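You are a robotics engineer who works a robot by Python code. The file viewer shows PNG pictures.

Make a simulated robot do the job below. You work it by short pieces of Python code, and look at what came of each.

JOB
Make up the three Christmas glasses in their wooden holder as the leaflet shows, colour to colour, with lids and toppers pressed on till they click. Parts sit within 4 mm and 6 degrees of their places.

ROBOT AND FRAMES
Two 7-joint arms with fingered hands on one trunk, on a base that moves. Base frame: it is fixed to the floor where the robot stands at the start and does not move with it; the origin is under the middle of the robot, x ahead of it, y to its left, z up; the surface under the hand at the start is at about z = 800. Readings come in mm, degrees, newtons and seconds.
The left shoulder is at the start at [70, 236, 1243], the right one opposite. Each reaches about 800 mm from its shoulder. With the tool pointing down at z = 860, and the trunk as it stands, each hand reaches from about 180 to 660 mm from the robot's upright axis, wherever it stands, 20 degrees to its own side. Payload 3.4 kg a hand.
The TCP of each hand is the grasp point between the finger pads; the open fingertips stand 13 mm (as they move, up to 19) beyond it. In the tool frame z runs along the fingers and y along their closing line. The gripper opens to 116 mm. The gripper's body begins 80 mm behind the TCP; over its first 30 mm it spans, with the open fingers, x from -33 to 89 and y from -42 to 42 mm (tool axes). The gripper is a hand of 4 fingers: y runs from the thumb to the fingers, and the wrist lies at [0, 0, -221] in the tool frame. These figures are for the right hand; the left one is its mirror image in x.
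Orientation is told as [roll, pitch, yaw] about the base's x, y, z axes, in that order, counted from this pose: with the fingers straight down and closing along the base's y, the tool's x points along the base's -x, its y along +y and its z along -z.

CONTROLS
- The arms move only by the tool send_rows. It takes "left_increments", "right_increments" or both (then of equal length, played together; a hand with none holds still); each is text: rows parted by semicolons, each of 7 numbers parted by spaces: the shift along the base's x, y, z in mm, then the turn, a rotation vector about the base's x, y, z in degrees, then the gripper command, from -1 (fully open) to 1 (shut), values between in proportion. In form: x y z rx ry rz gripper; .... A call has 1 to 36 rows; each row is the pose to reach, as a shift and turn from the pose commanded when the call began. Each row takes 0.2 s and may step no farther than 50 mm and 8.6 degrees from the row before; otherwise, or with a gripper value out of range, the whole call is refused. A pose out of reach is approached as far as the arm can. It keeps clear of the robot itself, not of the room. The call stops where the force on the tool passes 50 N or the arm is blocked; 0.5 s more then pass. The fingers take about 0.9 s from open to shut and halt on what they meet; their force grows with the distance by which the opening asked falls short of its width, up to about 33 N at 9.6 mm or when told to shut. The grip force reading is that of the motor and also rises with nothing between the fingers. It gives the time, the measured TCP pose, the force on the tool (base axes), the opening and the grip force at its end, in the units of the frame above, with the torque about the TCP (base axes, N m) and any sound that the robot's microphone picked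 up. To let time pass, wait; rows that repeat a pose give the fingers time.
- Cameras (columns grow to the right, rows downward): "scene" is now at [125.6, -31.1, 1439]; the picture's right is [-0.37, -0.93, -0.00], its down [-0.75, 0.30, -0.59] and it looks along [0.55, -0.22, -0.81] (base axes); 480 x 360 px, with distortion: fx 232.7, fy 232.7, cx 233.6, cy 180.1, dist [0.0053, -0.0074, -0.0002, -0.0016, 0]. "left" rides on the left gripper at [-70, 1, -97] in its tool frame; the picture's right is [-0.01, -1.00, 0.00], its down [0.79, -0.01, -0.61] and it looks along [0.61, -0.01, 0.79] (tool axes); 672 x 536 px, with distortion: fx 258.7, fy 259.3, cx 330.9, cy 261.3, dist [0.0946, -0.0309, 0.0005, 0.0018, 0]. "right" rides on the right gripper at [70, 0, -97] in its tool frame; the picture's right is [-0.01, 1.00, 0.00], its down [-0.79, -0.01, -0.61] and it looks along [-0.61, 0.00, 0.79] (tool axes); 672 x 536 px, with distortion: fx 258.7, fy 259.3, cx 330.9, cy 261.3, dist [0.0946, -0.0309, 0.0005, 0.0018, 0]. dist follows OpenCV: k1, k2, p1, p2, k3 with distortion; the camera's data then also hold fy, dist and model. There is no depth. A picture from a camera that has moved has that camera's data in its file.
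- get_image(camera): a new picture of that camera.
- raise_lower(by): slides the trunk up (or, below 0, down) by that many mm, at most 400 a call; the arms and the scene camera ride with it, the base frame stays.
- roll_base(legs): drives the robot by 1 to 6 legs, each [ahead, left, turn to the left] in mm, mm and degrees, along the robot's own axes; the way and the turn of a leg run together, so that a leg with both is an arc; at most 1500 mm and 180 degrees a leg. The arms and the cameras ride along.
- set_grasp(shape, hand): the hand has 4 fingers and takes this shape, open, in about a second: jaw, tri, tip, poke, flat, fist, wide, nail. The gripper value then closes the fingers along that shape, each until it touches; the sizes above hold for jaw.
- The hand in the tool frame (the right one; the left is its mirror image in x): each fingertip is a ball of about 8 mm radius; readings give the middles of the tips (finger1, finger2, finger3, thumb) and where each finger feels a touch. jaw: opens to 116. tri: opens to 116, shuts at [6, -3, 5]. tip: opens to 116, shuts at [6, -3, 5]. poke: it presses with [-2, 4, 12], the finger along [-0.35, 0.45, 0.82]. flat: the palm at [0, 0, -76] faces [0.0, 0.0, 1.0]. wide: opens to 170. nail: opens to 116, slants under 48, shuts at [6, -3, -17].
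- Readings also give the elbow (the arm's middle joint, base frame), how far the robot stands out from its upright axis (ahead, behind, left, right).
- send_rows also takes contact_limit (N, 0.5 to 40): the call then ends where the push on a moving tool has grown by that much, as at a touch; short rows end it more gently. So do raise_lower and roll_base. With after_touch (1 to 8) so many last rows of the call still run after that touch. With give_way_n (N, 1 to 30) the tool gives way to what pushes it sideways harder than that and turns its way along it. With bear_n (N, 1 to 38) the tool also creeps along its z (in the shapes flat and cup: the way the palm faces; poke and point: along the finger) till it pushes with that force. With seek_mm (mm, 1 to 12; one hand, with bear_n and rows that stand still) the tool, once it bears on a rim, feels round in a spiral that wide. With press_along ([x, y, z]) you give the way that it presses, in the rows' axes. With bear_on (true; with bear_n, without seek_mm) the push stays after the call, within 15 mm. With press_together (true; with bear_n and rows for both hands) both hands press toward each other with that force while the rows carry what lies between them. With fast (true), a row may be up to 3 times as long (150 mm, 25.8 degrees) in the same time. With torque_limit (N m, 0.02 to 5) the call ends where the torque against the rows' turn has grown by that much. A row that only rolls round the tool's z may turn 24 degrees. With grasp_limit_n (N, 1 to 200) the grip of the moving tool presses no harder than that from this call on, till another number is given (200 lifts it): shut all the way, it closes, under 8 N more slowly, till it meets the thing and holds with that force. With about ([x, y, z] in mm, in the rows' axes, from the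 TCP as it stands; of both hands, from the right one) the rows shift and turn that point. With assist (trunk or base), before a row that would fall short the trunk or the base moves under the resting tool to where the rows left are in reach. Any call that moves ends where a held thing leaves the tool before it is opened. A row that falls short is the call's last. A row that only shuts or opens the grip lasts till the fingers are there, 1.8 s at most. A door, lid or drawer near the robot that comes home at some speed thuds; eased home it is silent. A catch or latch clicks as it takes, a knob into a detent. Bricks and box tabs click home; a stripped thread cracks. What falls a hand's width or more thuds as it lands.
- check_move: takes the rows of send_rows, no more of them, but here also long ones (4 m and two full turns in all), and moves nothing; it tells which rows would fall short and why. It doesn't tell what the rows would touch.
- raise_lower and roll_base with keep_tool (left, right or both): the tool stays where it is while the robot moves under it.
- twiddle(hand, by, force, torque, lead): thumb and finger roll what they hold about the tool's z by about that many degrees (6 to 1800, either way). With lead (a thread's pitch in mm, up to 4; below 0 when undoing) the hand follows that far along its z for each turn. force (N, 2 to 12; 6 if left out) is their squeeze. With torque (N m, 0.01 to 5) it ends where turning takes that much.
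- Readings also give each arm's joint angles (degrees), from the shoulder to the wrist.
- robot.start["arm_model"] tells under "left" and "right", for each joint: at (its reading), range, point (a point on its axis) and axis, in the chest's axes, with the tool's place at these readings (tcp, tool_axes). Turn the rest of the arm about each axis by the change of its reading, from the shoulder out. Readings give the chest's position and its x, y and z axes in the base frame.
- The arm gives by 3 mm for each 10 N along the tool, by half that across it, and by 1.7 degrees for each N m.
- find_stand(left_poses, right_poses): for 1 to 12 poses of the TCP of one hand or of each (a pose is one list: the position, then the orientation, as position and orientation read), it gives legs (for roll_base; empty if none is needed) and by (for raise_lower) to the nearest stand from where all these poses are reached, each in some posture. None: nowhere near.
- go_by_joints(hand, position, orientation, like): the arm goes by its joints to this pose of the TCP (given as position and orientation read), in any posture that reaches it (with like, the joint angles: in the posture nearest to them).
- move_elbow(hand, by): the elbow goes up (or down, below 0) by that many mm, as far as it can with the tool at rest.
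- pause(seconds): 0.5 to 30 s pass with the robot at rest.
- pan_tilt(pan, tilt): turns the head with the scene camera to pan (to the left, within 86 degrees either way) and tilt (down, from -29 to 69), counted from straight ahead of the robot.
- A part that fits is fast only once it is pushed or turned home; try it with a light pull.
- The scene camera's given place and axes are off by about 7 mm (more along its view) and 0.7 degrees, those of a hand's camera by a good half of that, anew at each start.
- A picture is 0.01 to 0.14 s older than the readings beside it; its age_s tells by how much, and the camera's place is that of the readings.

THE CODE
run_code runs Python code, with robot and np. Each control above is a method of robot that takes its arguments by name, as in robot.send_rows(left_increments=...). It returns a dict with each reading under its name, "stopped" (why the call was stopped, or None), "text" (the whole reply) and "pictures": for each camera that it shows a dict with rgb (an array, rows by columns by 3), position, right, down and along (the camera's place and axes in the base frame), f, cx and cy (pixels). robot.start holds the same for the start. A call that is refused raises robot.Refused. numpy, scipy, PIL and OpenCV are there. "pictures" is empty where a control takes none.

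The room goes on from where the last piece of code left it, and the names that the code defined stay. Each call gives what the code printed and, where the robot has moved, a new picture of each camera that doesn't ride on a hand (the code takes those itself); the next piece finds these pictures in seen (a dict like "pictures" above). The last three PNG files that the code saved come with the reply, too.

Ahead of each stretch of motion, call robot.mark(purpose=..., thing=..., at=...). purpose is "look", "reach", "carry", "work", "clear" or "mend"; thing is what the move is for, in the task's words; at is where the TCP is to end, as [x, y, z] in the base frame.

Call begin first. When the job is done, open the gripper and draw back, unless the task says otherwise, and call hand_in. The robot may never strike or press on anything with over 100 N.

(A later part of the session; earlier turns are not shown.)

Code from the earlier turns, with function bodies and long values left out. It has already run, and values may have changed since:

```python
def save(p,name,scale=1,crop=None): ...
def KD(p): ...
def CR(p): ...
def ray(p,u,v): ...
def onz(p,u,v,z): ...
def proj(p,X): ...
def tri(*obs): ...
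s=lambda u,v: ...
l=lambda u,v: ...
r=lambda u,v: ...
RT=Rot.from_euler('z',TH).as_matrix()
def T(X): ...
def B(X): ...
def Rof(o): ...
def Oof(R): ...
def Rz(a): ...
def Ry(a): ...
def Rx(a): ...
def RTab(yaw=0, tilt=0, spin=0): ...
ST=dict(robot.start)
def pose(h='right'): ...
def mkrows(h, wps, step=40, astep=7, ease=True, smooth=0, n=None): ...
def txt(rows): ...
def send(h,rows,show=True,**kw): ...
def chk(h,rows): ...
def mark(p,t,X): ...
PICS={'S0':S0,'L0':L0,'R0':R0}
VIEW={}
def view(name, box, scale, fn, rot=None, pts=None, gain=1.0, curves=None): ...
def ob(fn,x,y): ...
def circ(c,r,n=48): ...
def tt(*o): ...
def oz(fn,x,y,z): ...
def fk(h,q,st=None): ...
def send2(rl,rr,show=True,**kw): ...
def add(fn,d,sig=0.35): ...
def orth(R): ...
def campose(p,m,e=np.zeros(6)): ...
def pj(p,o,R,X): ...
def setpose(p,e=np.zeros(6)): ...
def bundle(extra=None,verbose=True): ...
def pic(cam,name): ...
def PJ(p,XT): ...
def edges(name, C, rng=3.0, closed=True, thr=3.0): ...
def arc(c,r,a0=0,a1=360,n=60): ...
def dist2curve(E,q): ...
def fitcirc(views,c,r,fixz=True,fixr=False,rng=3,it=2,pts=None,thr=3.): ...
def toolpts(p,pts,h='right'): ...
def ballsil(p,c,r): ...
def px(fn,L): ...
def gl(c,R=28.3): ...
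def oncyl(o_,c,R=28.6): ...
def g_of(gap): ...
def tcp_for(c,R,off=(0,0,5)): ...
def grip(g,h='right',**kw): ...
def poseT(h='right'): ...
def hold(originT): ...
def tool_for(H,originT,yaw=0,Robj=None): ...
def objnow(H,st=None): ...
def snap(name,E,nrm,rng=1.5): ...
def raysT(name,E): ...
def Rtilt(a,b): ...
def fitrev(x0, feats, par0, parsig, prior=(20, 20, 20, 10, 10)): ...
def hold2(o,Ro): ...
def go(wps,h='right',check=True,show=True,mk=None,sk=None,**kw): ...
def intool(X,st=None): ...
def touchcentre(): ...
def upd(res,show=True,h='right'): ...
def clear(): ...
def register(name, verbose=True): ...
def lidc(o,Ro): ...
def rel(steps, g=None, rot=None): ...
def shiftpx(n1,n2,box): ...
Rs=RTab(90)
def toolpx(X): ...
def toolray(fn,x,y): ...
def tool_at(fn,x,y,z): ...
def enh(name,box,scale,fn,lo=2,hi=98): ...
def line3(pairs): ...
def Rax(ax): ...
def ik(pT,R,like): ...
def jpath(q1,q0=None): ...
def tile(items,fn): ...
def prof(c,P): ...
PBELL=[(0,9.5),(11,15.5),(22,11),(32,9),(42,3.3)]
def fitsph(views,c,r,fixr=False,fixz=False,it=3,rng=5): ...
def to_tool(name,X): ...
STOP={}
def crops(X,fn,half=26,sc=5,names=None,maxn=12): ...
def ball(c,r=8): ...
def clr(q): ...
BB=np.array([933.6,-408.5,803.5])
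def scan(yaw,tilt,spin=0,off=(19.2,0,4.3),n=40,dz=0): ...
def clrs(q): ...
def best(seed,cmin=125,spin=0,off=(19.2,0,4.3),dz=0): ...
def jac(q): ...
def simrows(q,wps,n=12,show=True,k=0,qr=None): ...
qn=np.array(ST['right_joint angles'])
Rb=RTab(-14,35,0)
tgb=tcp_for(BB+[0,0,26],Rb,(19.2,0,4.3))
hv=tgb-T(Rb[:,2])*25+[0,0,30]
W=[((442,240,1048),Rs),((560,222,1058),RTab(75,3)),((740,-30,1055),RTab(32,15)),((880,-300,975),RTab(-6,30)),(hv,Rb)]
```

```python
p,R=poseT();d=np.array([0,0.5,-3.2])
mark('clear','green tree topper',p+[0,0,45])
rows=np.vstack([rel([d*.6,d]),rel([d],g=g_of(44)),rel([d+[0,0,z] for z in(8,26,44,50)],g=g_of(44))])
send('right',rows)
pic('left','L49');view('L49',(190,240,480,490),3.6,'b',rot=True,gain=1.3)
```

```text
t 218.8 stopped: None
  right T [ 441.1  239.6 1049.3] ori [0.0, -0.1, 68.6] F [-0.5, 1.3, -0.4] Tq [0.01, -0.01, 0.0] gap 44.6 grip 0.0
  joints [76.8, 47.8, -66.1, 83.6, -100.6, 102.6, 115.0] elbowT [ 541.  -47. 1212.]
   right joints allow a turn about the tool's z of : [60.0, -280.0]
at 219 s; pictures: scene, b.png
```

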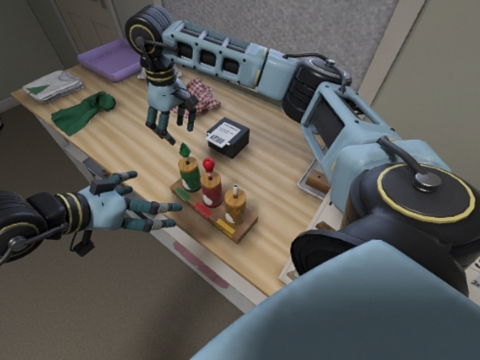

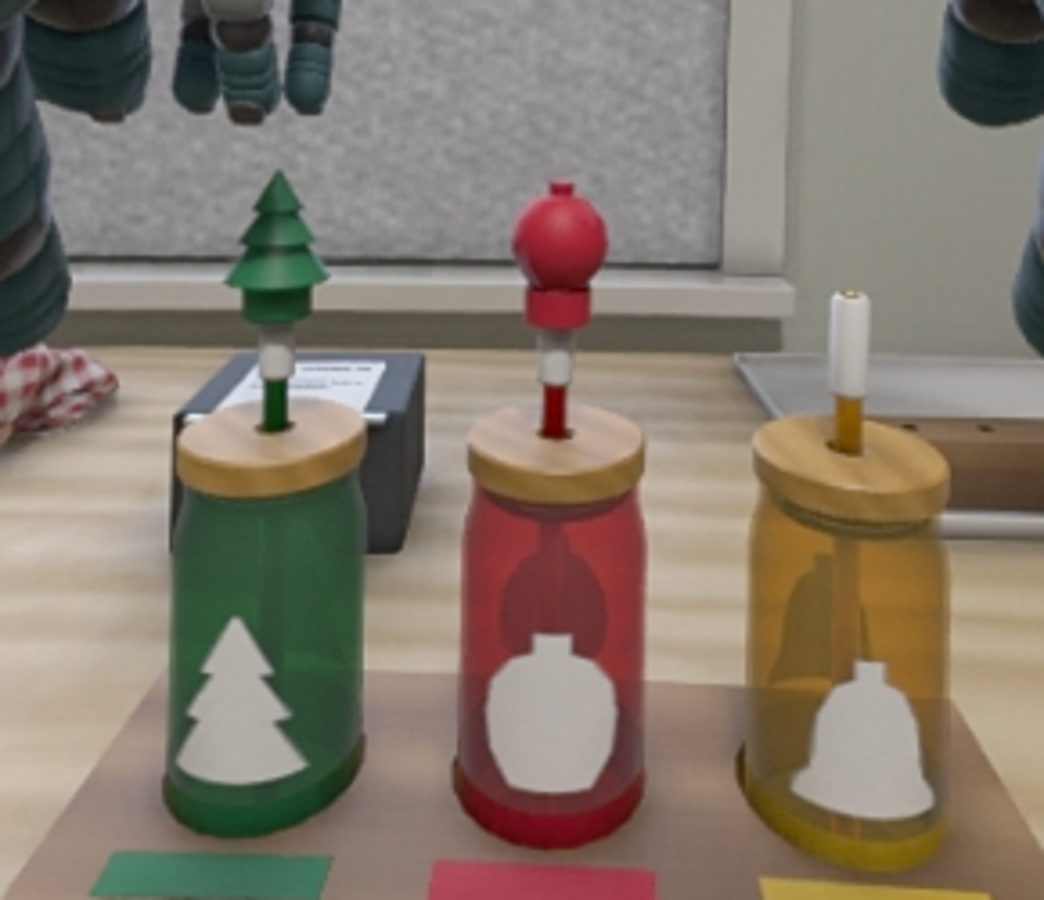

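```python
go([(w[0],w[1],g_of(44)) for w in W[1:]],step=38,astep=6,smooth=1.0,mk=('reach','yellow bell topper'))
clear()
pic('right','R61');view('R61',None,1.5,'a',curves=prof(BB,PBELL))
print(intool(BB+[0,0,26]))
```

```text
t 224.8 stopped: None
  right T [ 931.4 -408.8  894.6] ori [-0.3, -35.3, -35.1] F [-0.1, -0.6, -0.1] Tq [-0.01, 0.02, -0.01] gap 44.6 grip 0.2
  joints [87.4, 126.3, -127.2, 60.7, -96.7, 27.5, 136.2] elbowT [ 542. -391. 1230.]
   right joints allow a turn about the tool's z of : [70.0, -300.0]
  axis to leaflet top (upper arm, forearm, hand) [165. 151. 281.]
[35.93  1.14 54.32]
at 225 s; pictures: scene, a.png
```

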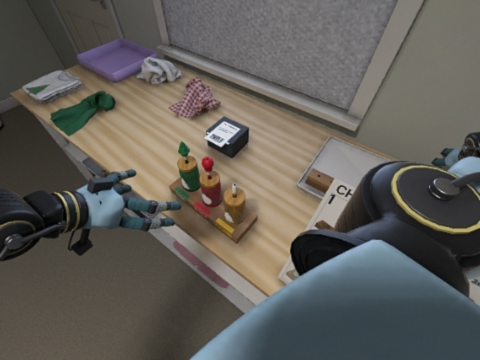

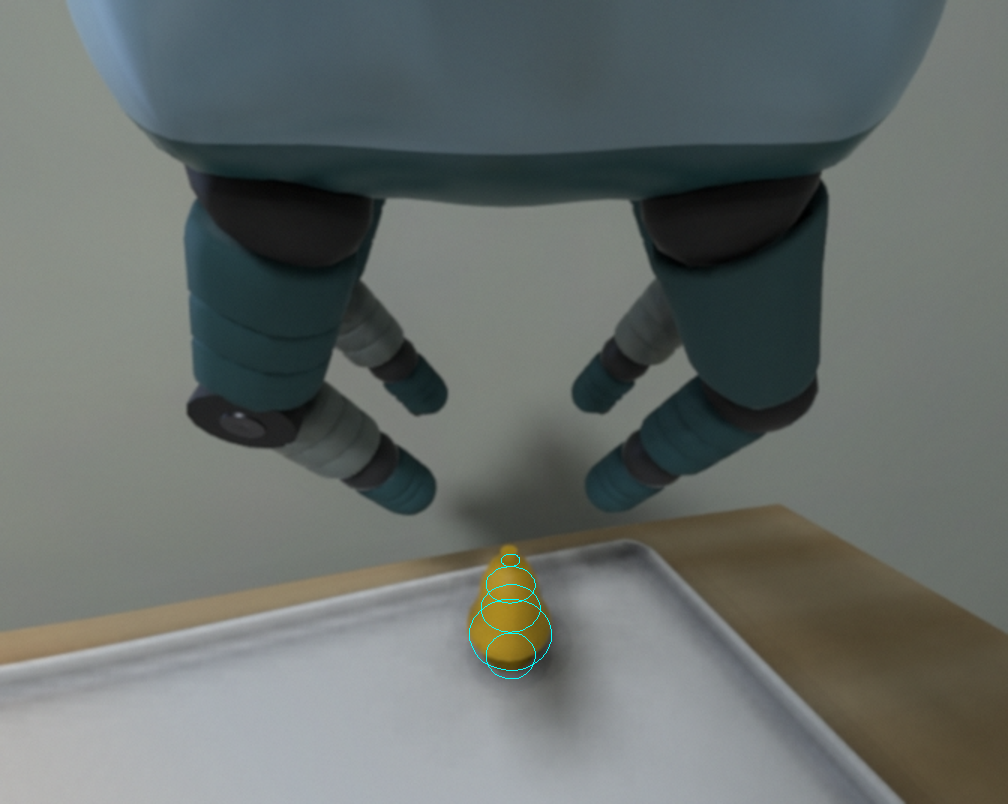

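```python
view('R61',(303,355,378,460),10,'a',gain=1.5)
for n in('R13','R14','R24'):
    print(n,T(PICS[n]['position']).round(0))
```

```text
R13 [ 819. -454. 1083.]
R14 [ 822. -461.  997.]
R24 [ 793. -189.  986.]
at 225 s; pictures: a.png
```

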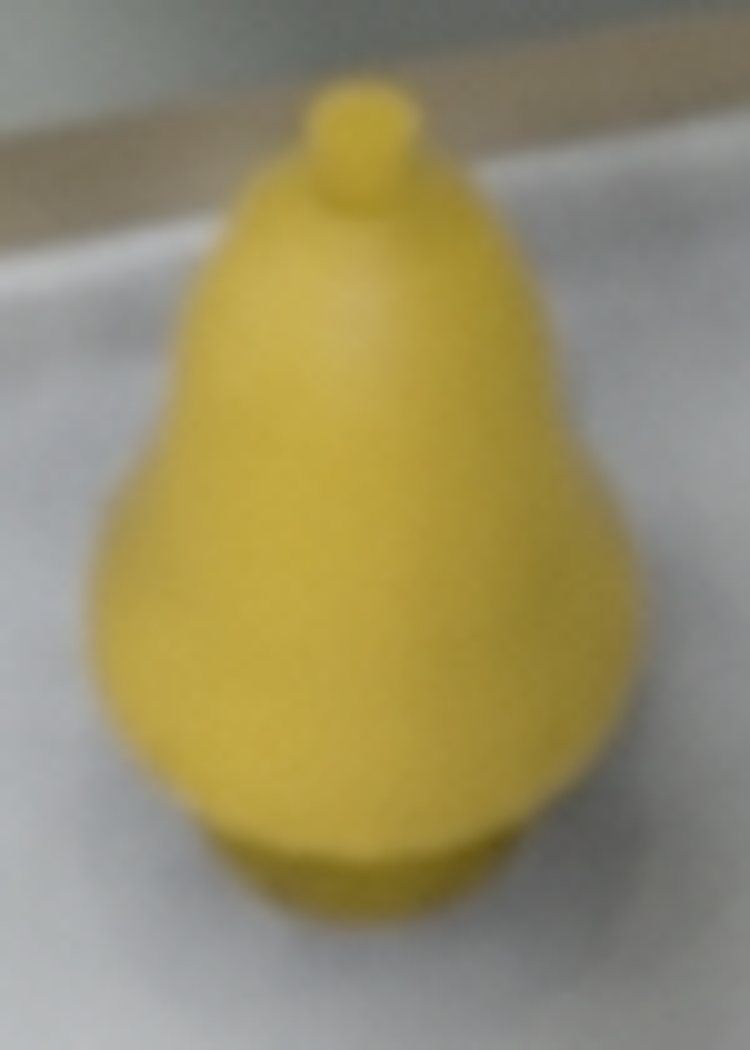

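```python
Erim=px('a',[(100,520),(88,600),(95,680),(135,760),(205,820),(290,851),(365,859),(440,849),(520,818),(590,760),(632,680),(642,600),(628,515)])
Esock=px('a',[(215,850),(265,900),(320,920),(365,924),(420,918),(470,895),(515,848)])
Eknob=px('a',[(305,122),(322,90),(363,77),(405,90),(422,122)])
xb=fitrev([*BB,0,0],[('c',Erim,lambda p:(p[0],p[1])),('c',Esock,lambda p:(0,p[2])),('c',Eknob,lambda p:(p[3],p[4]))],[12,16,10,43,3.2],[.7,.7,.25,2,.5],prior=(10,10,1,.05,.05))
PB2=[(0,xb[7]),(xb[5],xb[6]),(20,12),(26,10.8),(33,9.3),(xb[8],xb[9])]
view('R61',(303,355,378,460),10,'b',gain=1.5,curves=prof(xb,PB2))
def zoomat(n,X,fn,curves,h=30):
    q=proj(PICS[n],B(np.array(X)[None]))[0];q=np.array([671,535])-q;view(n,tuple(int(v) for v in(q[0]-h,q[1]-h,q[0]+h,q[1]+h)),300/h,fn,gain=1.4,curves=curves)
zoomat('R14',xb[:3]+[0,0,20],'c',prof(xb,PB2),40);zoomat('R24',xb[:3]+[0,0,20],'d',prof(xb,PB2),45)
```

```text
fit [ 936.8  -408.7   803.73   -0.     -0.     11.86   16.24   10.09   43.7     3.25] sd [0.85 0.22 0.97 0.05 0.05 0.34 0.18 0.21 0.44 0.13] rms 0.27
at 225 s; pictures: b.png, c.png, d.png
```

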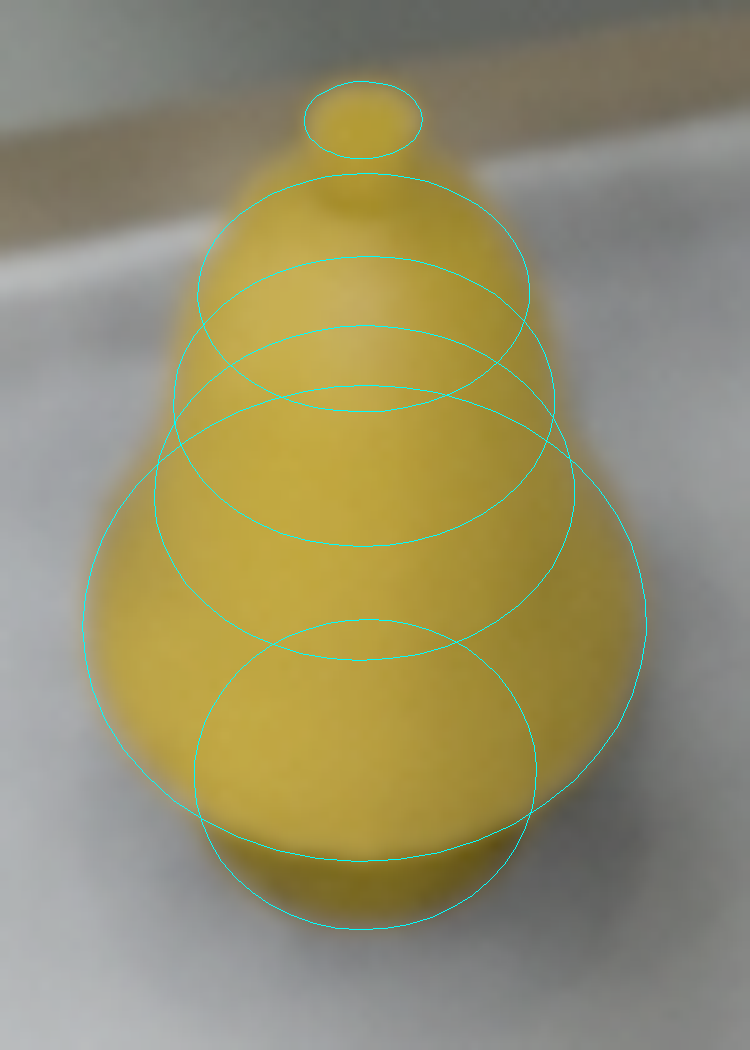

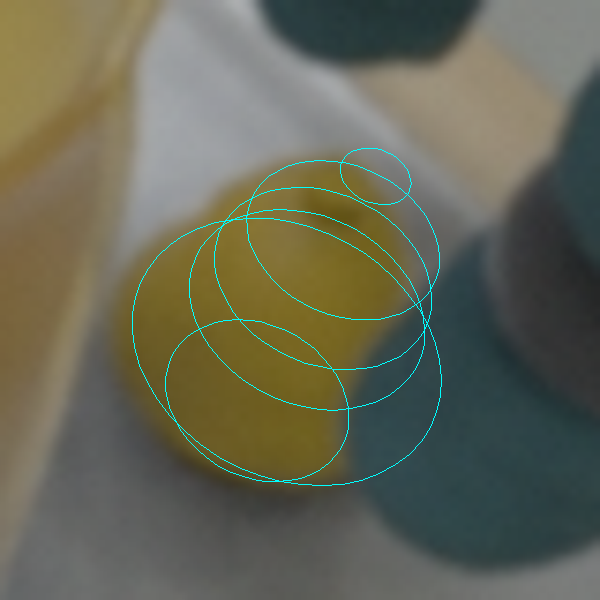

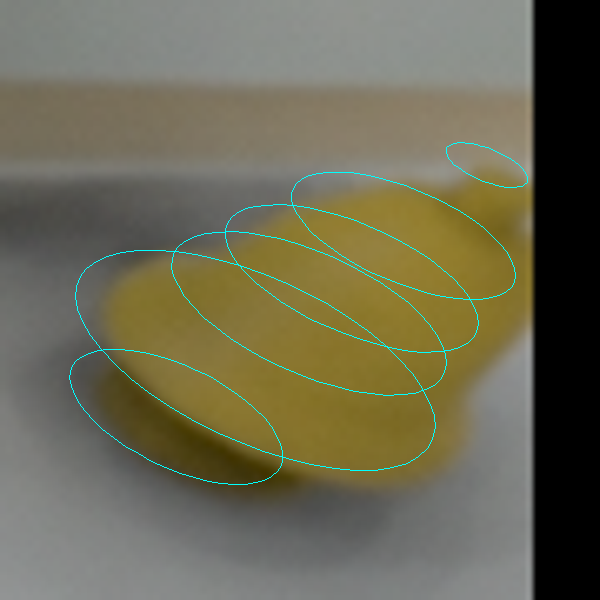

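```python
view('R61',None,1.5,'a')
def onz(fn,x,y,z):
    n=VIEW[fn][0];c,D=raysT(*px(fn,[(x,y)]));d=D[0];return c+d*(z-c[2])/d[2]
for q in[(200,598),(400,562),(600,531),(775,505)]: print('table edge',onz('a',*q,800).round(0))
for q in[(200,628),(400,588),(600,545)]: print('tray rim',onz('a',*q,815).round(0))
BB2=np.array([935.5,-408.6,803.5]);tgb=tcp_for(BB2+[0,0,26],Rb,(19.2,0,4.3));Rt_=RT.T@Rb
print(tgb,[ (tgb+Rt_@np.array([sx*19,sy*26,4.3])).round(0) for sx in(1,-1) for sy in(1,-1)])
qb=simrows(ST['right_joint angles'],[(tgb,Rb)],n=6)
```

```text
table edge [1004. -278.  800.]
table edge [1004. -365.  800.]
table edge [1002. -481.  800.]
table edge [1004. -606.  800.]
tray rim [ 966. -296.  815.]
tray rim [ 967. -367.  815.]
tray rim [ 972. -464.  815.]
[ 948.37 -411.81  844.04] [array([ 942., -383.,  830.]), array([ 929., -434.,  830.]), array([ 972., -391.,  851.]), array([ 960., -441.,  851.])]
   [ 948. -412.  844.] [ 114.  121. -145.   38.  -89.   27.  119.] err 0.0 elbow [ 557. -358. 1169.] [108. 106. 304.] 106.0
at 225 s; pictures: a.png
```

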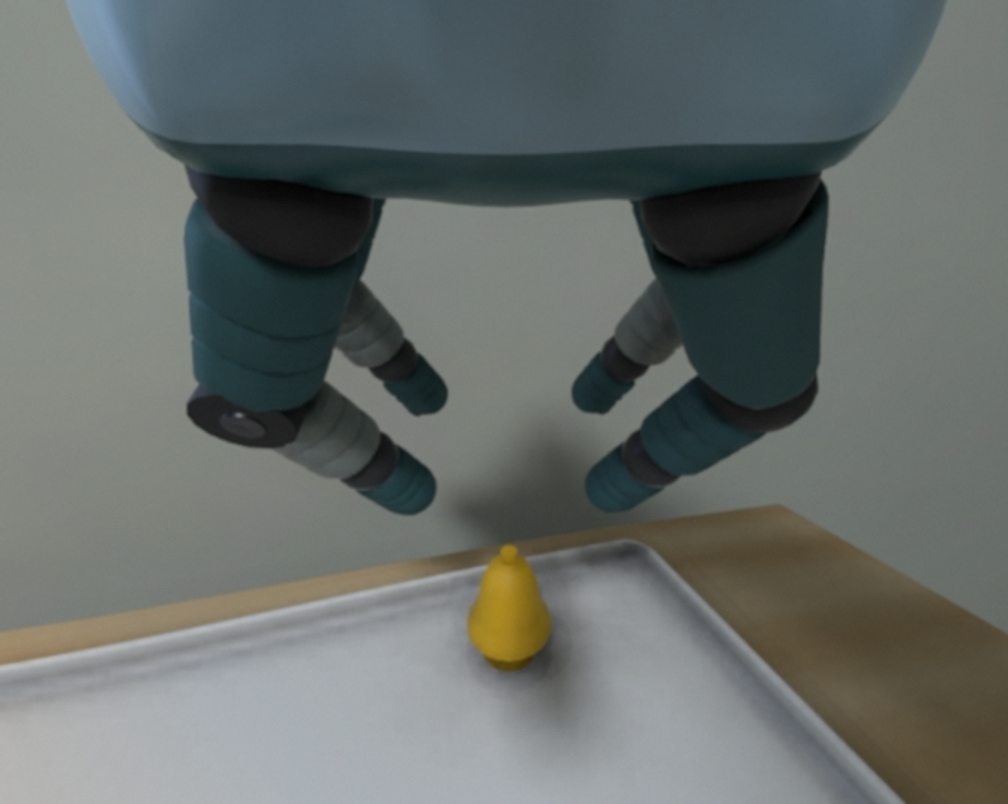

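```python
go([(tgb+[-1,0,14],Rb,g_of(38))],step=13,mk=('reach','yellow bell topper'))
clear()
pic('right','R62');view('R62',(280,270,400,420),7,'a',gain=1.5)
print(intool(BB2+[0,0,26]))
```

```text
t 226.4 stopped: None
  right T [ 947.5 -409.9  858.8] ori [0.0, -34.8, -35.2] F [0.2, 0.2, 0.3] Tq [-0.02, -0.03, 0.0] gap 38.3 grip 0.1
  joints [109.2, 123.0, -137.2, 43.9, -94.4, 29.2, 122.2] elbowT [ 553. -370. 1183.]
   right joints allow a turn about the tool's z of : [50.0, -290.0]
  axis to leaflet top (upper arm, forearm, hand) [118. 115. 300.]
[26.56 -1.56 17.22]
at 226 s; pictures: scene, a.png
```

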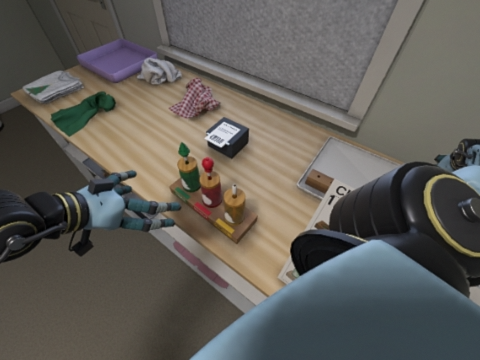

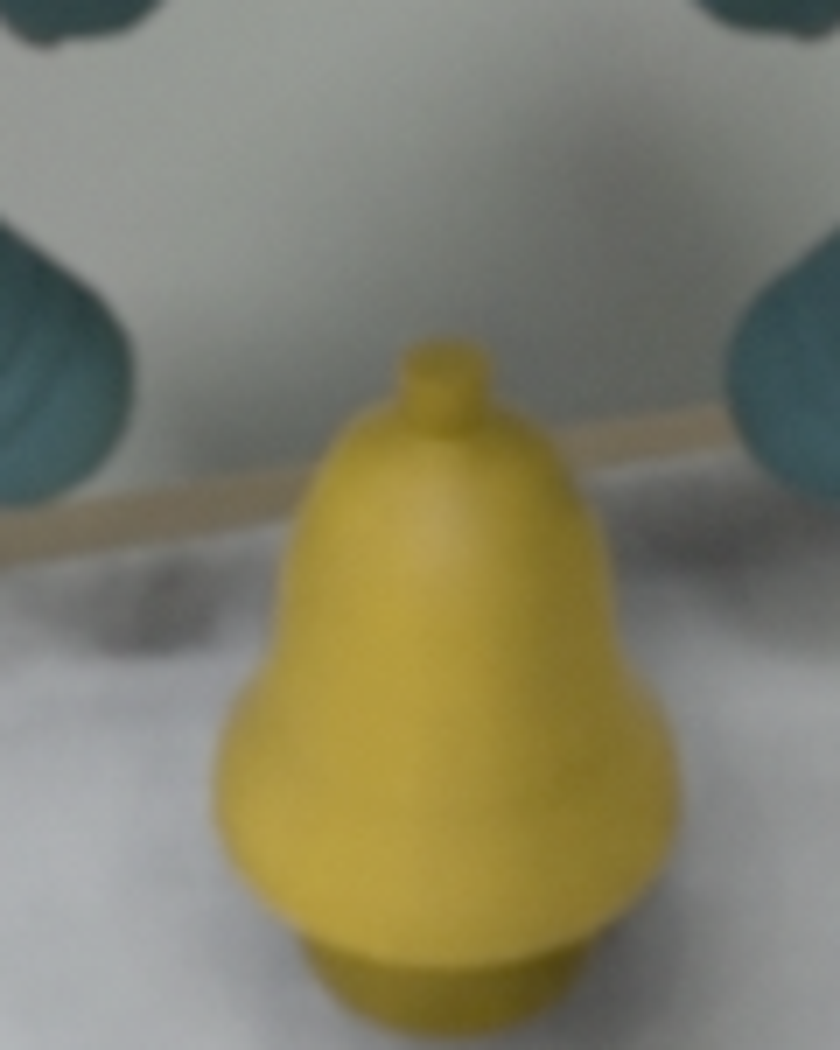

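```python
Erim2=px('a',[(232,715),(214,790),(232,865),(290,922),(370,958),(450,967),(530,957),(610,920),(665,860),(683,790),(665,712)])
Esock2=px('a',[(312,965),(345,1008),(400,1034),(450,1040),(500,1033),(555,1005),(587,960)])
Eknob2=px('a',[(402,362),(415,344),(446,338),(478,344),(491,362)])
F2=[('c',Erim2,lambda p:(p[0],p[1])),('c',Esock2,lambda p:(0,p[2])),('c',Eknob2,lambda p:(p[3],p[4]))]
F1=[('c',Erim,lambda p:(p[0],p[1])),('c',Esock,lambda p:(0,p[2])),('c',Eknob,lambda p:(p[3],p[4]))]
for F,pz in((F2,1),(F2,30),(F1+F2,30)):
    xb=fitrev([*BB2,0,0],F,[12,16,10,43,3.2],[.7,.7,.25,2,.5],prior=(10,10,pz,.05,.05));print('   pinch point in tool',to_tool('R62',xb[:3]+[0,0,26]).round(1))
print(to_tool('R62',BB2+[0,0,26]),ST['right_fingertips'])
```

```text
fit [ 935.83 -408.17  803.64    0.     -0.01   11.89   16.16   10.09   43.1     2.88] sd [0.92 0.25 0.91 0.05 0.05 0.29 0.19 0.18 0.45 0.12] rms 0.28
   pinch point in tool [27.8 -1.5 16.5]
fit [ 935.25 -408.02  804.23    0.     -0.01   11.8    16.08   10.05   42.83    2.86] sd [1.98 0.52 2.02 0.05 0.05 0.39 0.32 0.21 0.94 0.13] rms 0.28
   pinch point in tool [27.9 -1.5 15.6]
fit [ 943.72 -410.27  795.94   -0.     -0.01   12.63   17.3    10.81   46.35    3.23] sd [0.65 0.17 0.7  0.05 0.05 0.31 0.14 0.21 0.39 0.12] rms 0.41
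   pinch point in tool [25.5 -1.6 27.5]
[28.03 -1.97 16.47] [[19.2, 25.9, 3.5], [-18.2, 25.4, 3.9], [-18.7, -27.0, 4.1], [18.9, -27.4, 5.6]]
at 226 s; pictures: none, as the robot has not moved
```

```python
p,R=poseT();d=R@np.array([8.65,-1.0,11.9]);print(d)
mark('reach','yellow bell topper',p+d)
send('right',rel([d*.55,d]));clear()
pic('right','R63');view('R63',(270,255,410,390),7,'a',gain=1.5)
```

```text
[ -0.54  -0.9  -14.71]
t 227.3 stopped: None
  right T [ 946.7 -412.9  843.3] ori [0.0, -34.8, -35.2] F [0.3, 0.0, -0.1] Tq [-0.01, 0.0, -0.02] gap 38.3 grip 0.0
  joints [117.4, 124.0, -139.1, 39.4, -97.5, 29.5, 118.7] elbowT [ 551. -362. 1164.]
   right joints allow a turn about the tool's z of : [80.0, -290.0]
  axis to leaflet top (upper arm, forearm, hand) [ 99.  97. 300.]
at 227 s; pictures: scene, a.png
```

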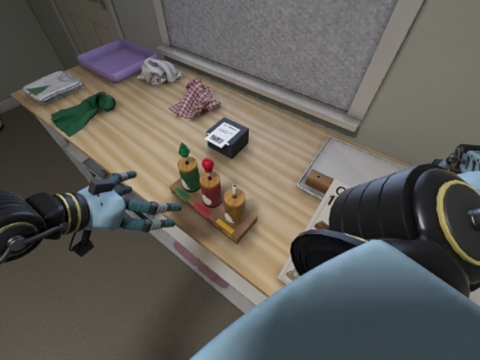

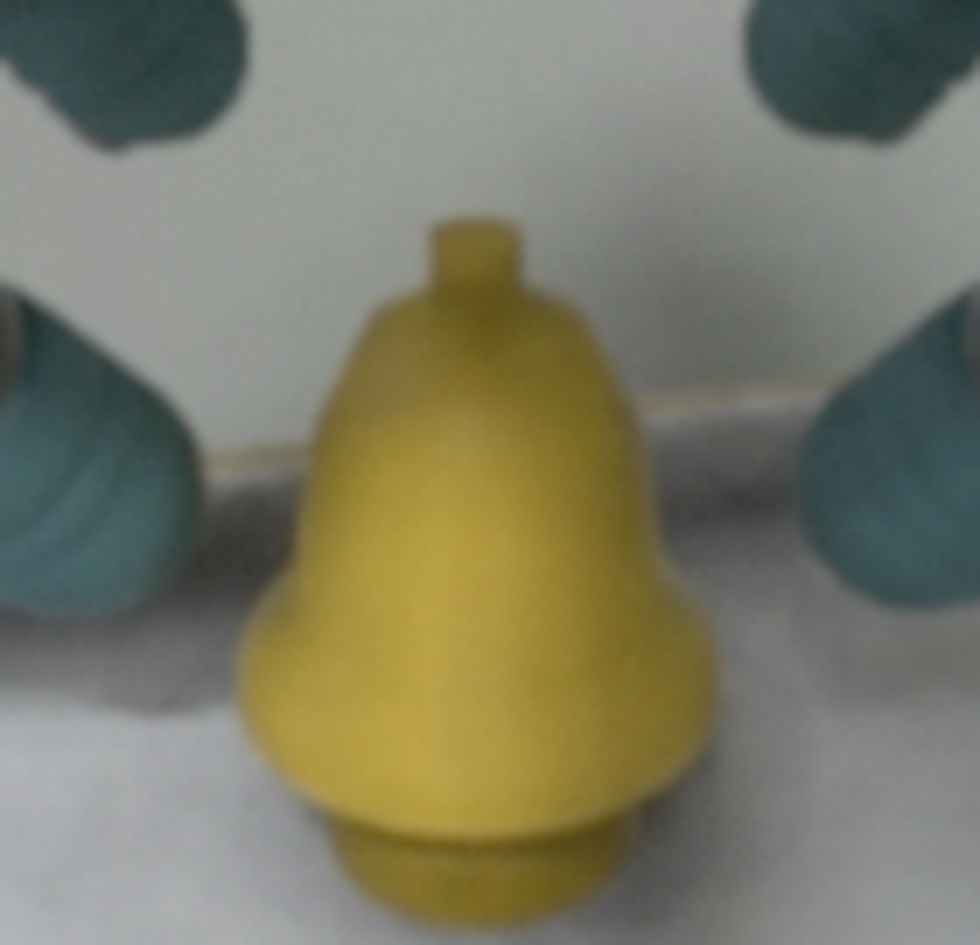

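```python
Erim3=px('a',[(252,615),(237,675),(258,740),(320,800),(400,829),(480,836),(560,828),(640,798),(700,738),(719,672),(703,612)])
Esock3=px('a',[(334,840),(352,885),(410,920),(482,931),(555,918),(612,880),(632,835)])
Eknob3=px('a',[(429,235),(442,220),(476,215),(510,220),(523,235)])
F3=[('c',Erim3,lambda p:(p[0],p[1])),('c',Esock3,lambda p:(0,p[2])),('c',Eknob3,lambda p:(p[3],p[4]))]
for pz in(1,30):
    xb=fitrev([*BB2,0,0],F3,[12,16.1,10.05,43,3],[.4,.2,.15,1,.3],prior=(10,10,pz,.05,.05));print('   pinch point in tool',to_tool('R63',xb[:3]+[0,0,26]).round(1))
print(tool_at('a',203,497,4.3),tool_at('a',798,490,4.3),ST['right_fingertips'])
```

```text
fit [ 935.96 -409.71  804.39   -0.     -0.01   12.03   16.16   10.13   43.01    2.96] sd [0.9  0.22 0.76 0.05 0.05 0.21 0.15 0.13 0.43 0.11] rms 0.5
   pinch point in tool [18.2  0.9  4.1]
fit [ 935.26 -409.55  804.99   -0.     -0.01   11.96   16.1    10.09   42.69    2.94] sd [1.06 0.25 0.9  0.05 0.05 0.21 0.15 0.12 0.5  0.11] rms 0.49
   pinch point in tool [18.4  0.9  3.2]
[19.13 18.63  4.3 ] [ 19.   -19.58   4.3 ] [[19.2, 25.9, 3.5], [-18.2, 25.4, 3.9], [-18.7, -27.0, 4.1], [18.9, -27.4, 5.6]]
at 227 s; pictures: none, as the robot has not moved
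```

```python
p,R=poseT();d=R@np.array([-0.7,1.1,-0.4]);print(d)
mark('reach','yellow bell topper',p+d)
send('right',np.array([np.r_[B(d),0,0,0,g_of(38)],np.r_[B(d),0,0,0,1]]),grasp_limit_n=10)
if ST['right_finger_force']<4: grip(1)
clear();print(ST['right_fingertips'])
pic('right','R64');view('R64',(270,255,410,390),7,'a',gain=1.5)
```

```text
[0.6  0.99 0.73]
t 228.9 stopped: None
  right T [ 946.5 -411.5  844.1] ori [0.0, -34.8, -35.2] F [-0.6, -0.9, 0.0] Tq [0.0, 0.02, -0.01] gap 13.8 grip 0.3
  joints [119.4, 124.6, -137.4, 38.7, -100.2, 30.6, 117.9] elbowT [ 549. -363. 1158.]
   right joints allow a turn about the tool's z of : [80.0, -290.0]
t 229.2 stopped: None
  right T [ 946.6 -411.2  843.9] ori [0.0, -34.8, -35.2] F [0.1, 0.2, 0.0] Tq [0.0, 0.02, 0.01] gap 12.3 grip 4.8
  joints [119.4, 124.6, -137.5, 38.8, -100.3, 30.6, 118.1] elbowT [ 549. -363. 1158.]
   left_mean force : [0.31, 0.05, 0.14]
   right_mean force : [-0.18, 0.07, 0.3]
   right_touch : [[21.0, 13.4, 5.3], None, None, [20.9, -11.3, 6.2]]
   right joints allow a turn about the tool's z of : [80.0, -290.0]
  axis to leaflet top (upper arm, forearm, hand) [ 97.  96. 303.]
[[18.8, 18.9, 4.1], [-18.8, 7.0, 3.5], [-18.9, -5.3, 4.1], [19.4, -16.6, 5.4]]
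at 229 s; pictures: scene, a.png
```

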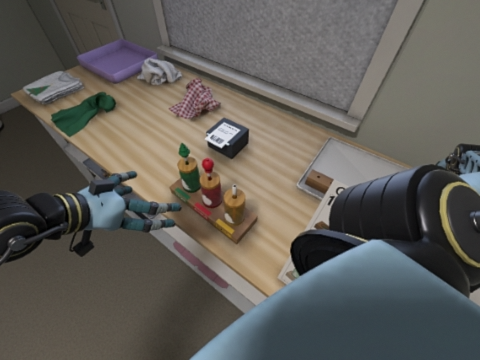

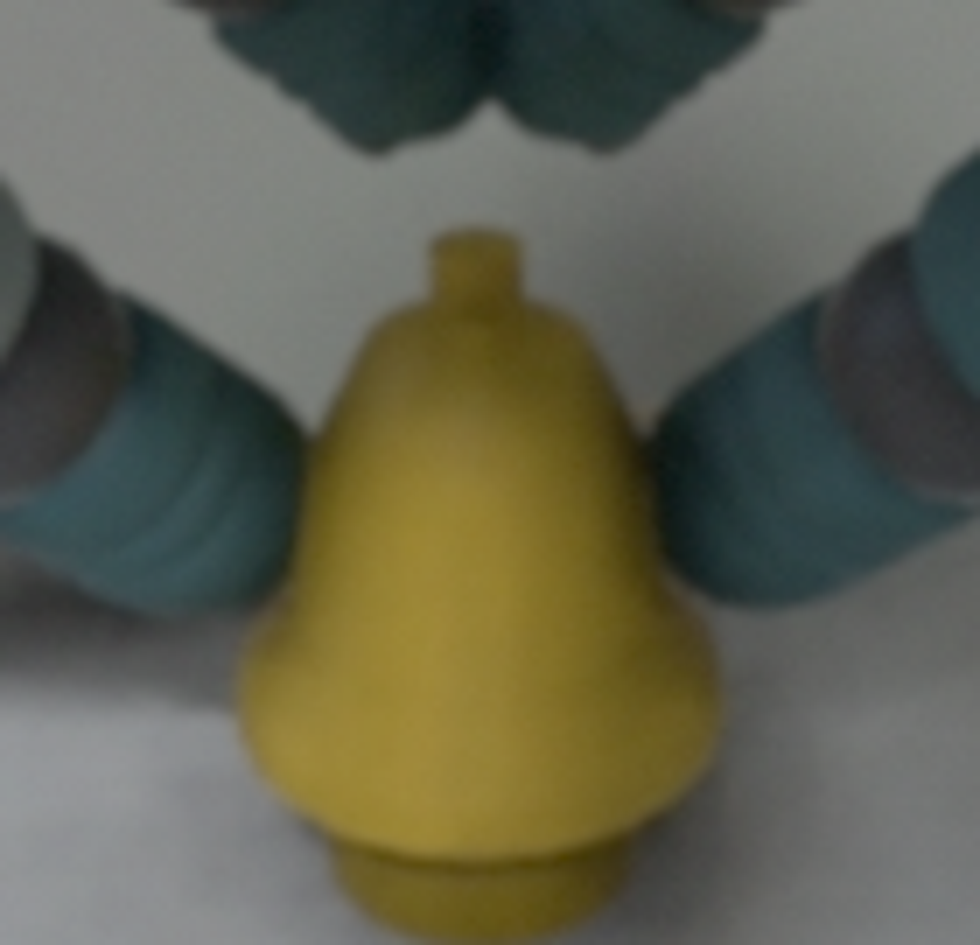

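```python
p,R=poseT()
go([(p+[0,0,14],None,1),(p+[-10,3,45],None,1)],step=15,mk=('carry','yellow bell topper'))
clear();print(ST['right_fingertips'])
pic('right','R65');view('R65',(270,255,410,400),7,'a',gain=1.5)
print(shiftpx('R64','R65',(328,284,349,305)),shiftpx('R64','R65',(315,365,362,385)))
```

```text
t 230.8 stopped: None
  right T [ 938.  -408.2  888.1] ori [0.0, -34.8, -35.3] F [0.1, -0.3, -0.6] Tq [0.05, 0.01, -0.02] gap 11.7 grip 8.6
  joints [102.9, 129.5, -124.2, 55.9, -106.5, 35.1, 129.3] elbowT [ 533. -399. 1196.]
   right_touch : [[19.8, 12.7, 5.2], None, None, [19.5, -9.9, 5.6]]
   right joints allow a turn about the tool's z of : [70.0, -300.0]
  axis to leaflet top (upper arm, forearm, hand) [127. 120. 288.]
[[19.1, 18.1, 3.9], [-19.0, 4.6, 3.5], [-18.9, -5.3, 4.1], [18.8, -14.1, 4.0]]
(np.float64(-1.2000000000000002), np.float64(1.0), 0.99) (np.float64(0.40000000000000036), np.float64(0.8000000000000007), 0.9)
at 231 s; pictures: scene, a.png
```

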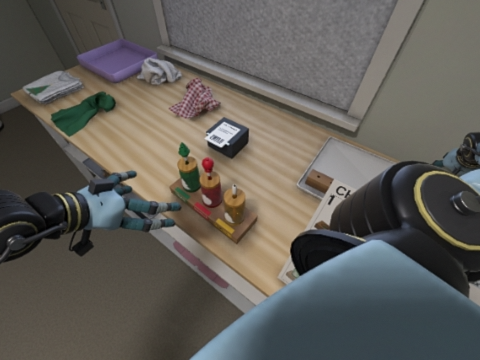

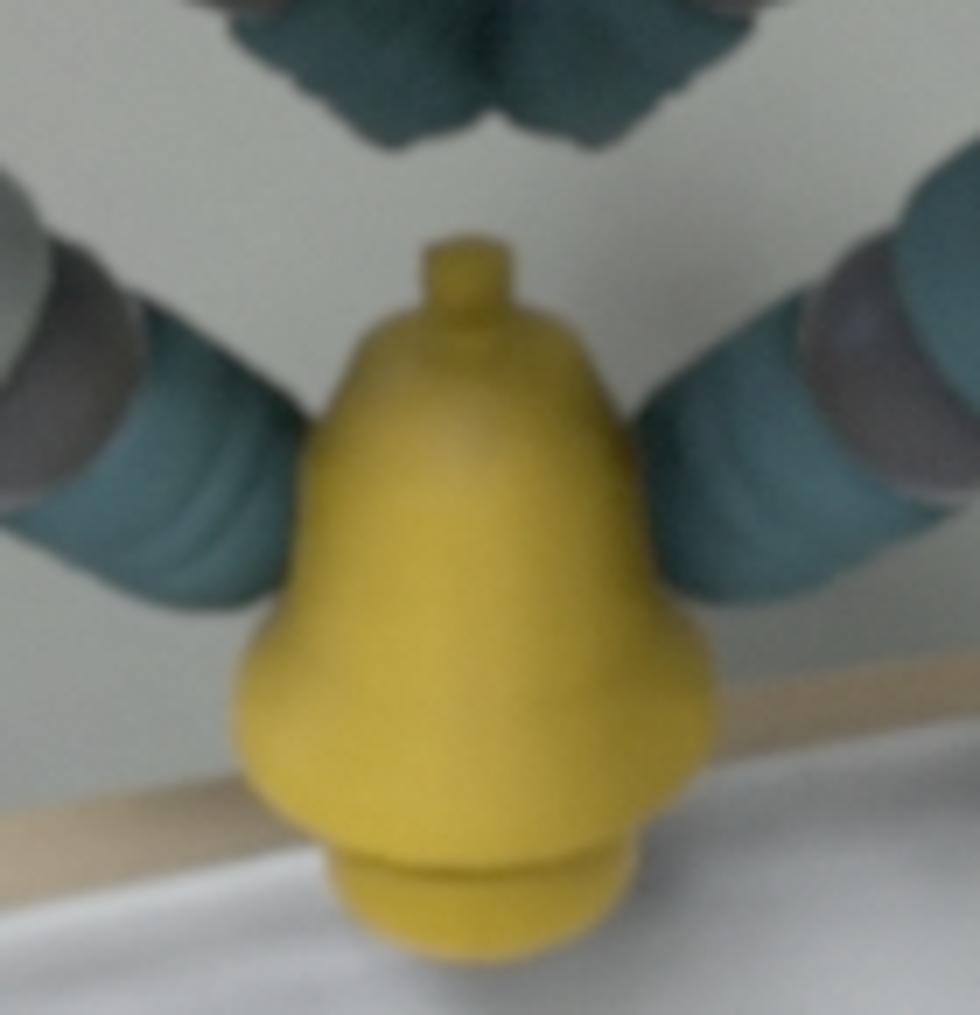

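```python
Erim4=px('a',[(247,655),(233,712),(254,775),(318,834),(400,864),(478,871),(558,862),(638,828),(698,770),(717,706),(702,648)])
Esock4=px('a',[(329,875),(349,918),(408,953),(482,964),(557,951),(615,913),(636,868)])
Eknob4=px('a',[(421,255),(434,239),(467,234),(501,238),(514,254)])
F4=[('c',Erim4,lambda p:(p[0],p[1])),('c',Esock4,lambda p:(0,p[2])),('c',Eknob4,lambda p:(p[3],p[4]))]
p,R=poseT();o0=p+R@np.array([19.5,1,5])-[0,0,27]
xb=fitrev([*o0,0,0],F4,[12,16.1,10.05,43,2.95],[.1,.1,.1,.2,.1],prior=(10,10,10,10,10))
Ro=Rtilt(xb[3],xb[4]);o_t=to_tool('R65',xb[:3]);ax_t=to_tool('R65',xb[:3]+Ro[:,2])-o_t
print('mouth',o_t.round(1),'axis',ax_t.round(3),'tilt in tool',np.degrees(np.arctan2(-ax_t[0],-ax_t[2])).round(1),np.degrees(np.arcsin(ax_t[1])).round(1),'waist',(o_t+26*ax_t).round(1))
```

```text
fit [ 924.58 -403.19  848.93   -0.85   -1.38   12.01   15.86   10.24   43.08    2.9 ] sd [0.62 0.18 0.56 0.32 1.04 0.09 0.18 0.16 0.2  0.09] rms 0.39
mouth [35.   1.  24.1] axis [-0.55  0.01 -0.83] tilt in tool 33.4 0.6 waist [20.7  1.3  2.4]
at 231 s; pictures: none, as the robot has not moved
```

```python
def Hfrom(o_t,ax_t):
    z=ax_t/np.linalg.norm(ax_t);y=np.array([0,1.,0]);y-=z*(y@z);y/=np.linalg.norm(y);return (np.array(o_t),np.c_[np.cross(y,z),y,z])
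a=np.radians(33.9);H=Hfrom(o_t,np.array([-np.sin(a),0.01,-np.cos(a)]))
print(Oof(tool_for(H,[0,0,0],-14)[1]),ST['right_orientation'])
for Y in(180,190):
    tp,Rp=tool_for(H,np.array(STOP['y'])+[0,0,12],Y);Ry_=lambda y:tool_for(H,[0,0,0],y)[1]
    Wb=[((885,-335,975),Ry_(5)),((770,-70,1050),Ry_(75)),((630,45,1062),Ry_(145)),(tp+[50,0,18],Ry_(Y-3)),(tp,Rp)]
    print(Y,tp);q=simrows(ST['right_joint angles'],Wb+[(tp-[0,0,26],Rp)],n=15)
    print(T(fk('right',q)[0]).round(0))
```

```text
[  0.69 -33.9  -35.78] [0.0, -34.8, -35.3]
180 [ 415.33   44.9  1036.52]
   [ 885. -335.  975.] [  87.  143. -106.   87. -103.   41.  120.] err 0.0 elbow [ 488. -447. 1249.] [185. 161. 255.] 126.0
   [ 770.  -70. 1050.] [ 92. 132. -92. 101. -76.  59.  63.] err 0.0 elbow [ 530. -411. 1238.] [171. 171. 242.] 126.0
   [ 630.   45. 1062.] [ 98. 104. -96.  90. -59.  85.  13.] err 0.0 elbow [ 594. -296. 1236.] [171. 183. 215.] 126.0
   [ 465.   45. 1055.] [ 97.  97. -98. 112. -58.  84.   9.] err 0.0 elbow [ 601. -264. 1240.] [174. 187. 191.] 126.0
   [ 415.   45. 1037.] [  96.   94. -100.  119.  -59.   78.   13.] err 0.0 elbow [ 603. -251. 1240.] [175. 174. 201.] 126.0
   [ 415.   45. 1011.] [  93.   94. -103.  119.  -61.   74.   11.] err 0.0 elbow [ 603. -248. 1239.] [174. 162. 197.] 126.0
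[[ 263. -213. 1245.]
 [ 329. -222. 1245.]
 [ 410. -238. 1244.]
 [ 603. -248. 1239.]
 [ 601. -148. 1223.]
 [ 539.   47. 1194.]
 [ 508.   46. 1149.]
 [ 415.   45. 1011.]]
190 [ 415.32   42.18 1036.52]
   [ 885. -335.  975.] [  87.  143. -106.   87. -103.   41.  120.] err 0.0 elbow [ 488. -447. 1249.] [185. 161. 255.] 126.0
   [ 770.  -70. 1050.] [ 92. 132. -92. 101. -76.  59.  63.] err 0.0 elbow [ 530. -411. 1238.] [171. 171. 242.] 126.0
   [ 630.   45. 1062.] [ 98. 104. -96.  90. -59.  85.  13.] err 0.0 elbow [ 594. -296. 1236.] [171. 183. 215.] 126.0
   [ 465.   42. 1055.] [ 97.  93. -98. 109. -57.  89.   1.] err 0.0 elbow [ 603. -245. 1242.] [176. 189. 192.] 126.0
   [ 415.   42. 1037.] [  96.   90. -100.  116.  -58.   83.    5.] err 0.0 elbow [ 604. -231. 1242.] [176. 177. 206.] 126.0
   [ 415.   42. 1011.] [  93.   90. -103.  115.  -60.   79.    3.] err 0.0 elbow [ 604. -228. 1240.] [174. 167. 203.] 126.0
[[ 263. -213. 1245.]
 [ 329. -222. 1245.]
 [ 411. -232. 1245.]
 [ 604. -228. 1240.]
 [ 601. -128. 1224.]
 [ 537.   66. 1194.]
 [ 507.   60. 1149.]
 [ 415.   42. 1011.]]
at 231 s; pictures: none, as the robot has not moved
```

```python
Y=180;tp,Rp=tool_for(H,np.array(STOP['y'])+[0,0,12],Y)
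Wb=[((905,-310,965),Ry_(5)),((780,-70,1050),Ry_(75)),((630,45,1062),Ry_(145)),(tp+[50,0,18],Ry_(Y-3)),(tp,Rp)]
q=simrows(ST['right_joint angles'],Wb,n=15);print(len(mkrows('right',Wb,step=36,astep=6.8,smooth=1.0)))
go(Wb,step=36,astep=6.8,smooth=1.0,mk=('carry','yellow bell topper'))
clear()
pic('right','R66');pic('left','L50');register('L50');register('R66')
view('R66',None,1.5,'a',gain=1.2)
view('L50',(370,215,480,375),6,'b',rot=True,gain=1.3)
```

```text
[ 905. -310.  965.] [  89.  137. -107.   82. -104.   42.  122.] err 0.0 elbow [ 511. -429. 1239.] [172. 159. 271.] 126.0
   [ 780.  -70. 1050.] [ 94. 130. -93.  98. -76.  60.  61.] err 0.0 elbow [ 534. -405. 1233.] [166. 166. 252.] 126.0
   [ 630.   45. 1062.] [100. 104. -97.  90. -59.  85.  13.] err 0.0 elbow [ 594. -296. 1234.] [170. 181. 215.] 126.0
   [ 465.   45. 1055.] [ 99.  97. -99. 112. -58.  85.   9.] err 0.0 elbow [ 601. -264. 1239.] [174. 186. 191.] 126.0
   [ 415.   45. 1037.] [  97.   94. -102.  119.  -59.   78.   13.] err 0.0 elbow [ 603. -251. 1240.] [174. 173. 201.] 126.0
32
right hand would fall short: row 29 (row 29: joint 4 at its end (1 is at the shoulder); short by 28.0 mm and 276.0 degrees; another posture of the arm reaches the last pose; with assist the robot looks for a place from which the rows are in reach)
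right fingertips at the last pose, as now bent (base frame): [[408.0, -132.0, 1024.0], [384.0, -108.0, 1045.0], [388.0, -98.0, 1045.0], [421.0, -101.0, 1024.0]]
Traceback (most recent call last):
  File "code121", line 4, in <module>
    go(Wb,step=36,astep=6.8,smooth=1.0,mk=('carry','yellow bell topper'))
    ~~^^^^^^^^^^^^^^^^^^^^^^^^^^^^^^^^^^^^^^^^^^^^^^^^^^^^^^^^^^^^^^^^^^^
  File "code29", line 7, in go
    if not c['text'].startswith('every'): print(c['text']);raise RuntimeError('not in reach')
                                                           ^^^^^^^^^^^^^^^^^^^^^^^^^^^^^^^^^^
RuntimeError: not in reach
at 231 s; pictures: scene
```

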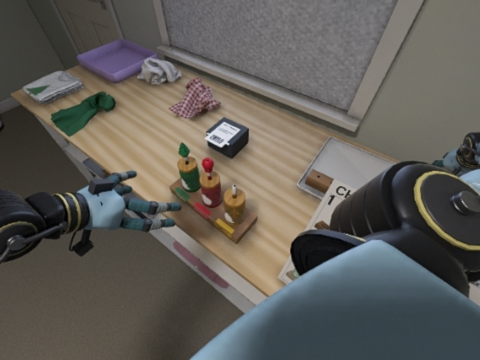

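```python
def unwrap(rows):
    rows=rows.copy()
    for i in range(1,len(rows)):
        v=rows[i,3:6];n=np.linalg.norm(v)
        if n>90:
            w=v*(n-360)/n
            if np.linalg.norm(w-rows[i-1,3:6])<np.linalg.norm(v-rows[i-1,3:6]): rows[i,3:6]=w
    return rows
rows=unwrap(mkrows('right',Wb,step=36,astep=6.8,smooth=1.0));print(rows[-7:].round(1))
print(robot.check_move(right_increments=txt(rows))['text'])
```

```text
[[-147.9  544.4  172.6   -0.4    1.5  164.3    1. ]
 [-179.3  557.   171.1   -0.5    1.5  171.     1. ]
 [-211.2  569.4  169.5   -0.6    1.5  177.6    1. ]
 [-243.1  581.9  167.9   -0.7    1.6  184.3    1. ]
 [-274.7  594.3  163.4   -0.8    1.6  190.9    1. ]
 [-305.9  606.5  154.4   -0.9    1.6  192.9    1. ]
 [-321.3  612.6  148.4   -0.9    1.6  193.9    1. ]]
every row is in reach
right fingertips at the last pose, as now bent (base frame): [[408.0, -132.0, 1024.0], [384.0, -108.0, 1045.0], [388.0, -98.0, 1045.0], [421.0, -101.0, 1024.0]]
at 231 s; pictures: scene
```

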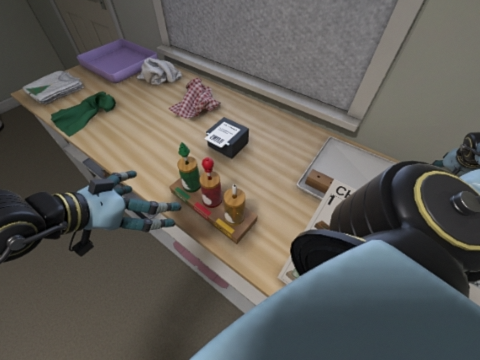

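```python
mark('carry','yellow bell topper',tp);send('right',rows)
clear()
pic('right','R66');pic('left','L50');register('L50');register('R66')
view('R66',None,1.5,'a',gain=1.2)
view('L50',(370,215,480,375),6,'b',rot=True,gain=1.3)
```

```text
t 237.7 stopped: None
  right T [ 415.7   45.9 1037.5] ori [0.7, -34.0, 158.2] F [-0.6, 0.4, -0.2] Tq [0.0, 0.01, 0.04] gap 11.7 grip 9.8
  joints [93.6, 95.1, -97.8, 120.4, -59.4, 77.5, 13.2] elbowT [ 602. -252. 1240.]
   right_touch : [[20.7, 12.0, 5.3], None, None, [20.3, -9.7, 5.7]]
   right joints allow a turn about the tool's z of : [160.0, -180.0]
  axis to leaflet top (upper arm, forearm, hand) [176. 174. 202.]
reg L50 [ 0.04 -0.12  0.7   0.06 -0.07 -0.06]
reg R66 [-0.04 -0.02 -0.18  0.03 -0.27  0.03]
at 238 s; pictures: scene, a.png, b.png
```

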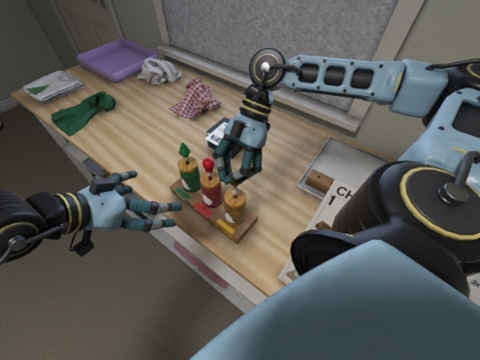

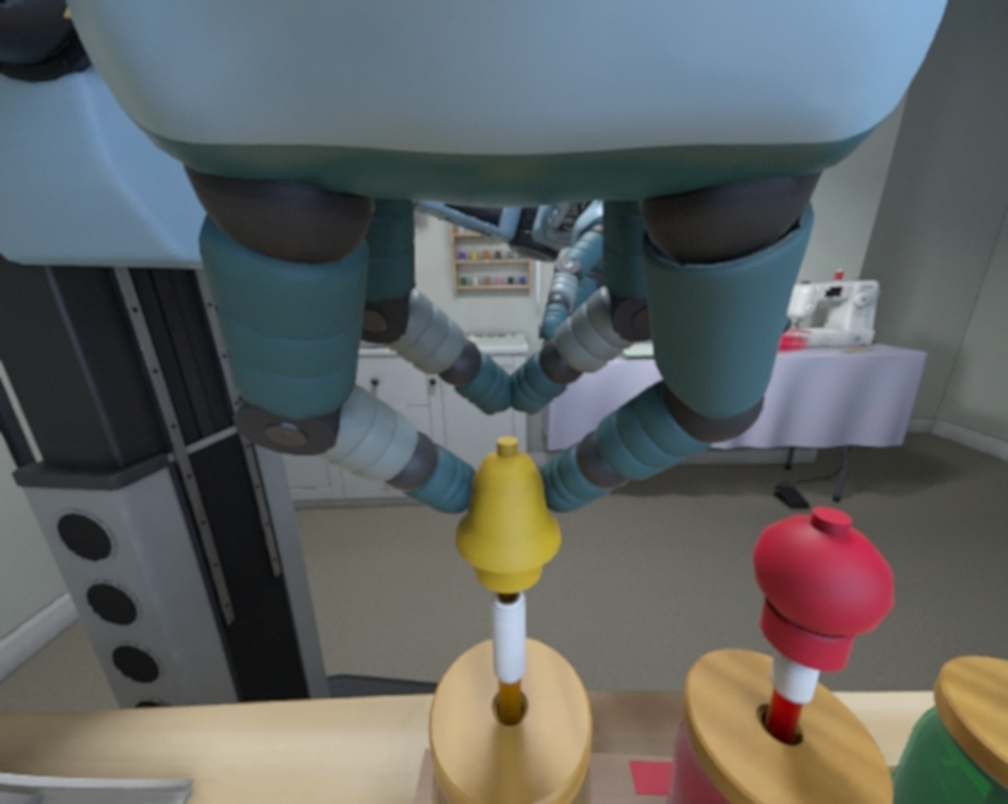

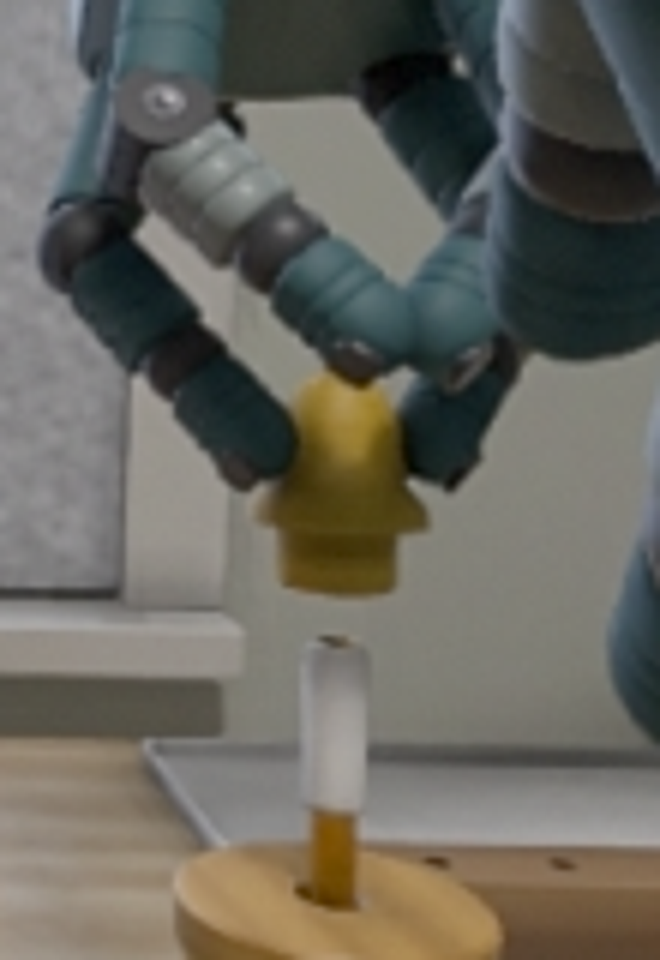

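```python
view('L50',(403,280,450,370),13,'b',rot=True,gain=1.4)
view('R66',(298,285,382,400),9,'a',gain=1.1)
view('R66',(315,380,365,490),10,'c',gain=1.1)
```

```text
at 238 s; pictures: b.png, a.png, c.png
```

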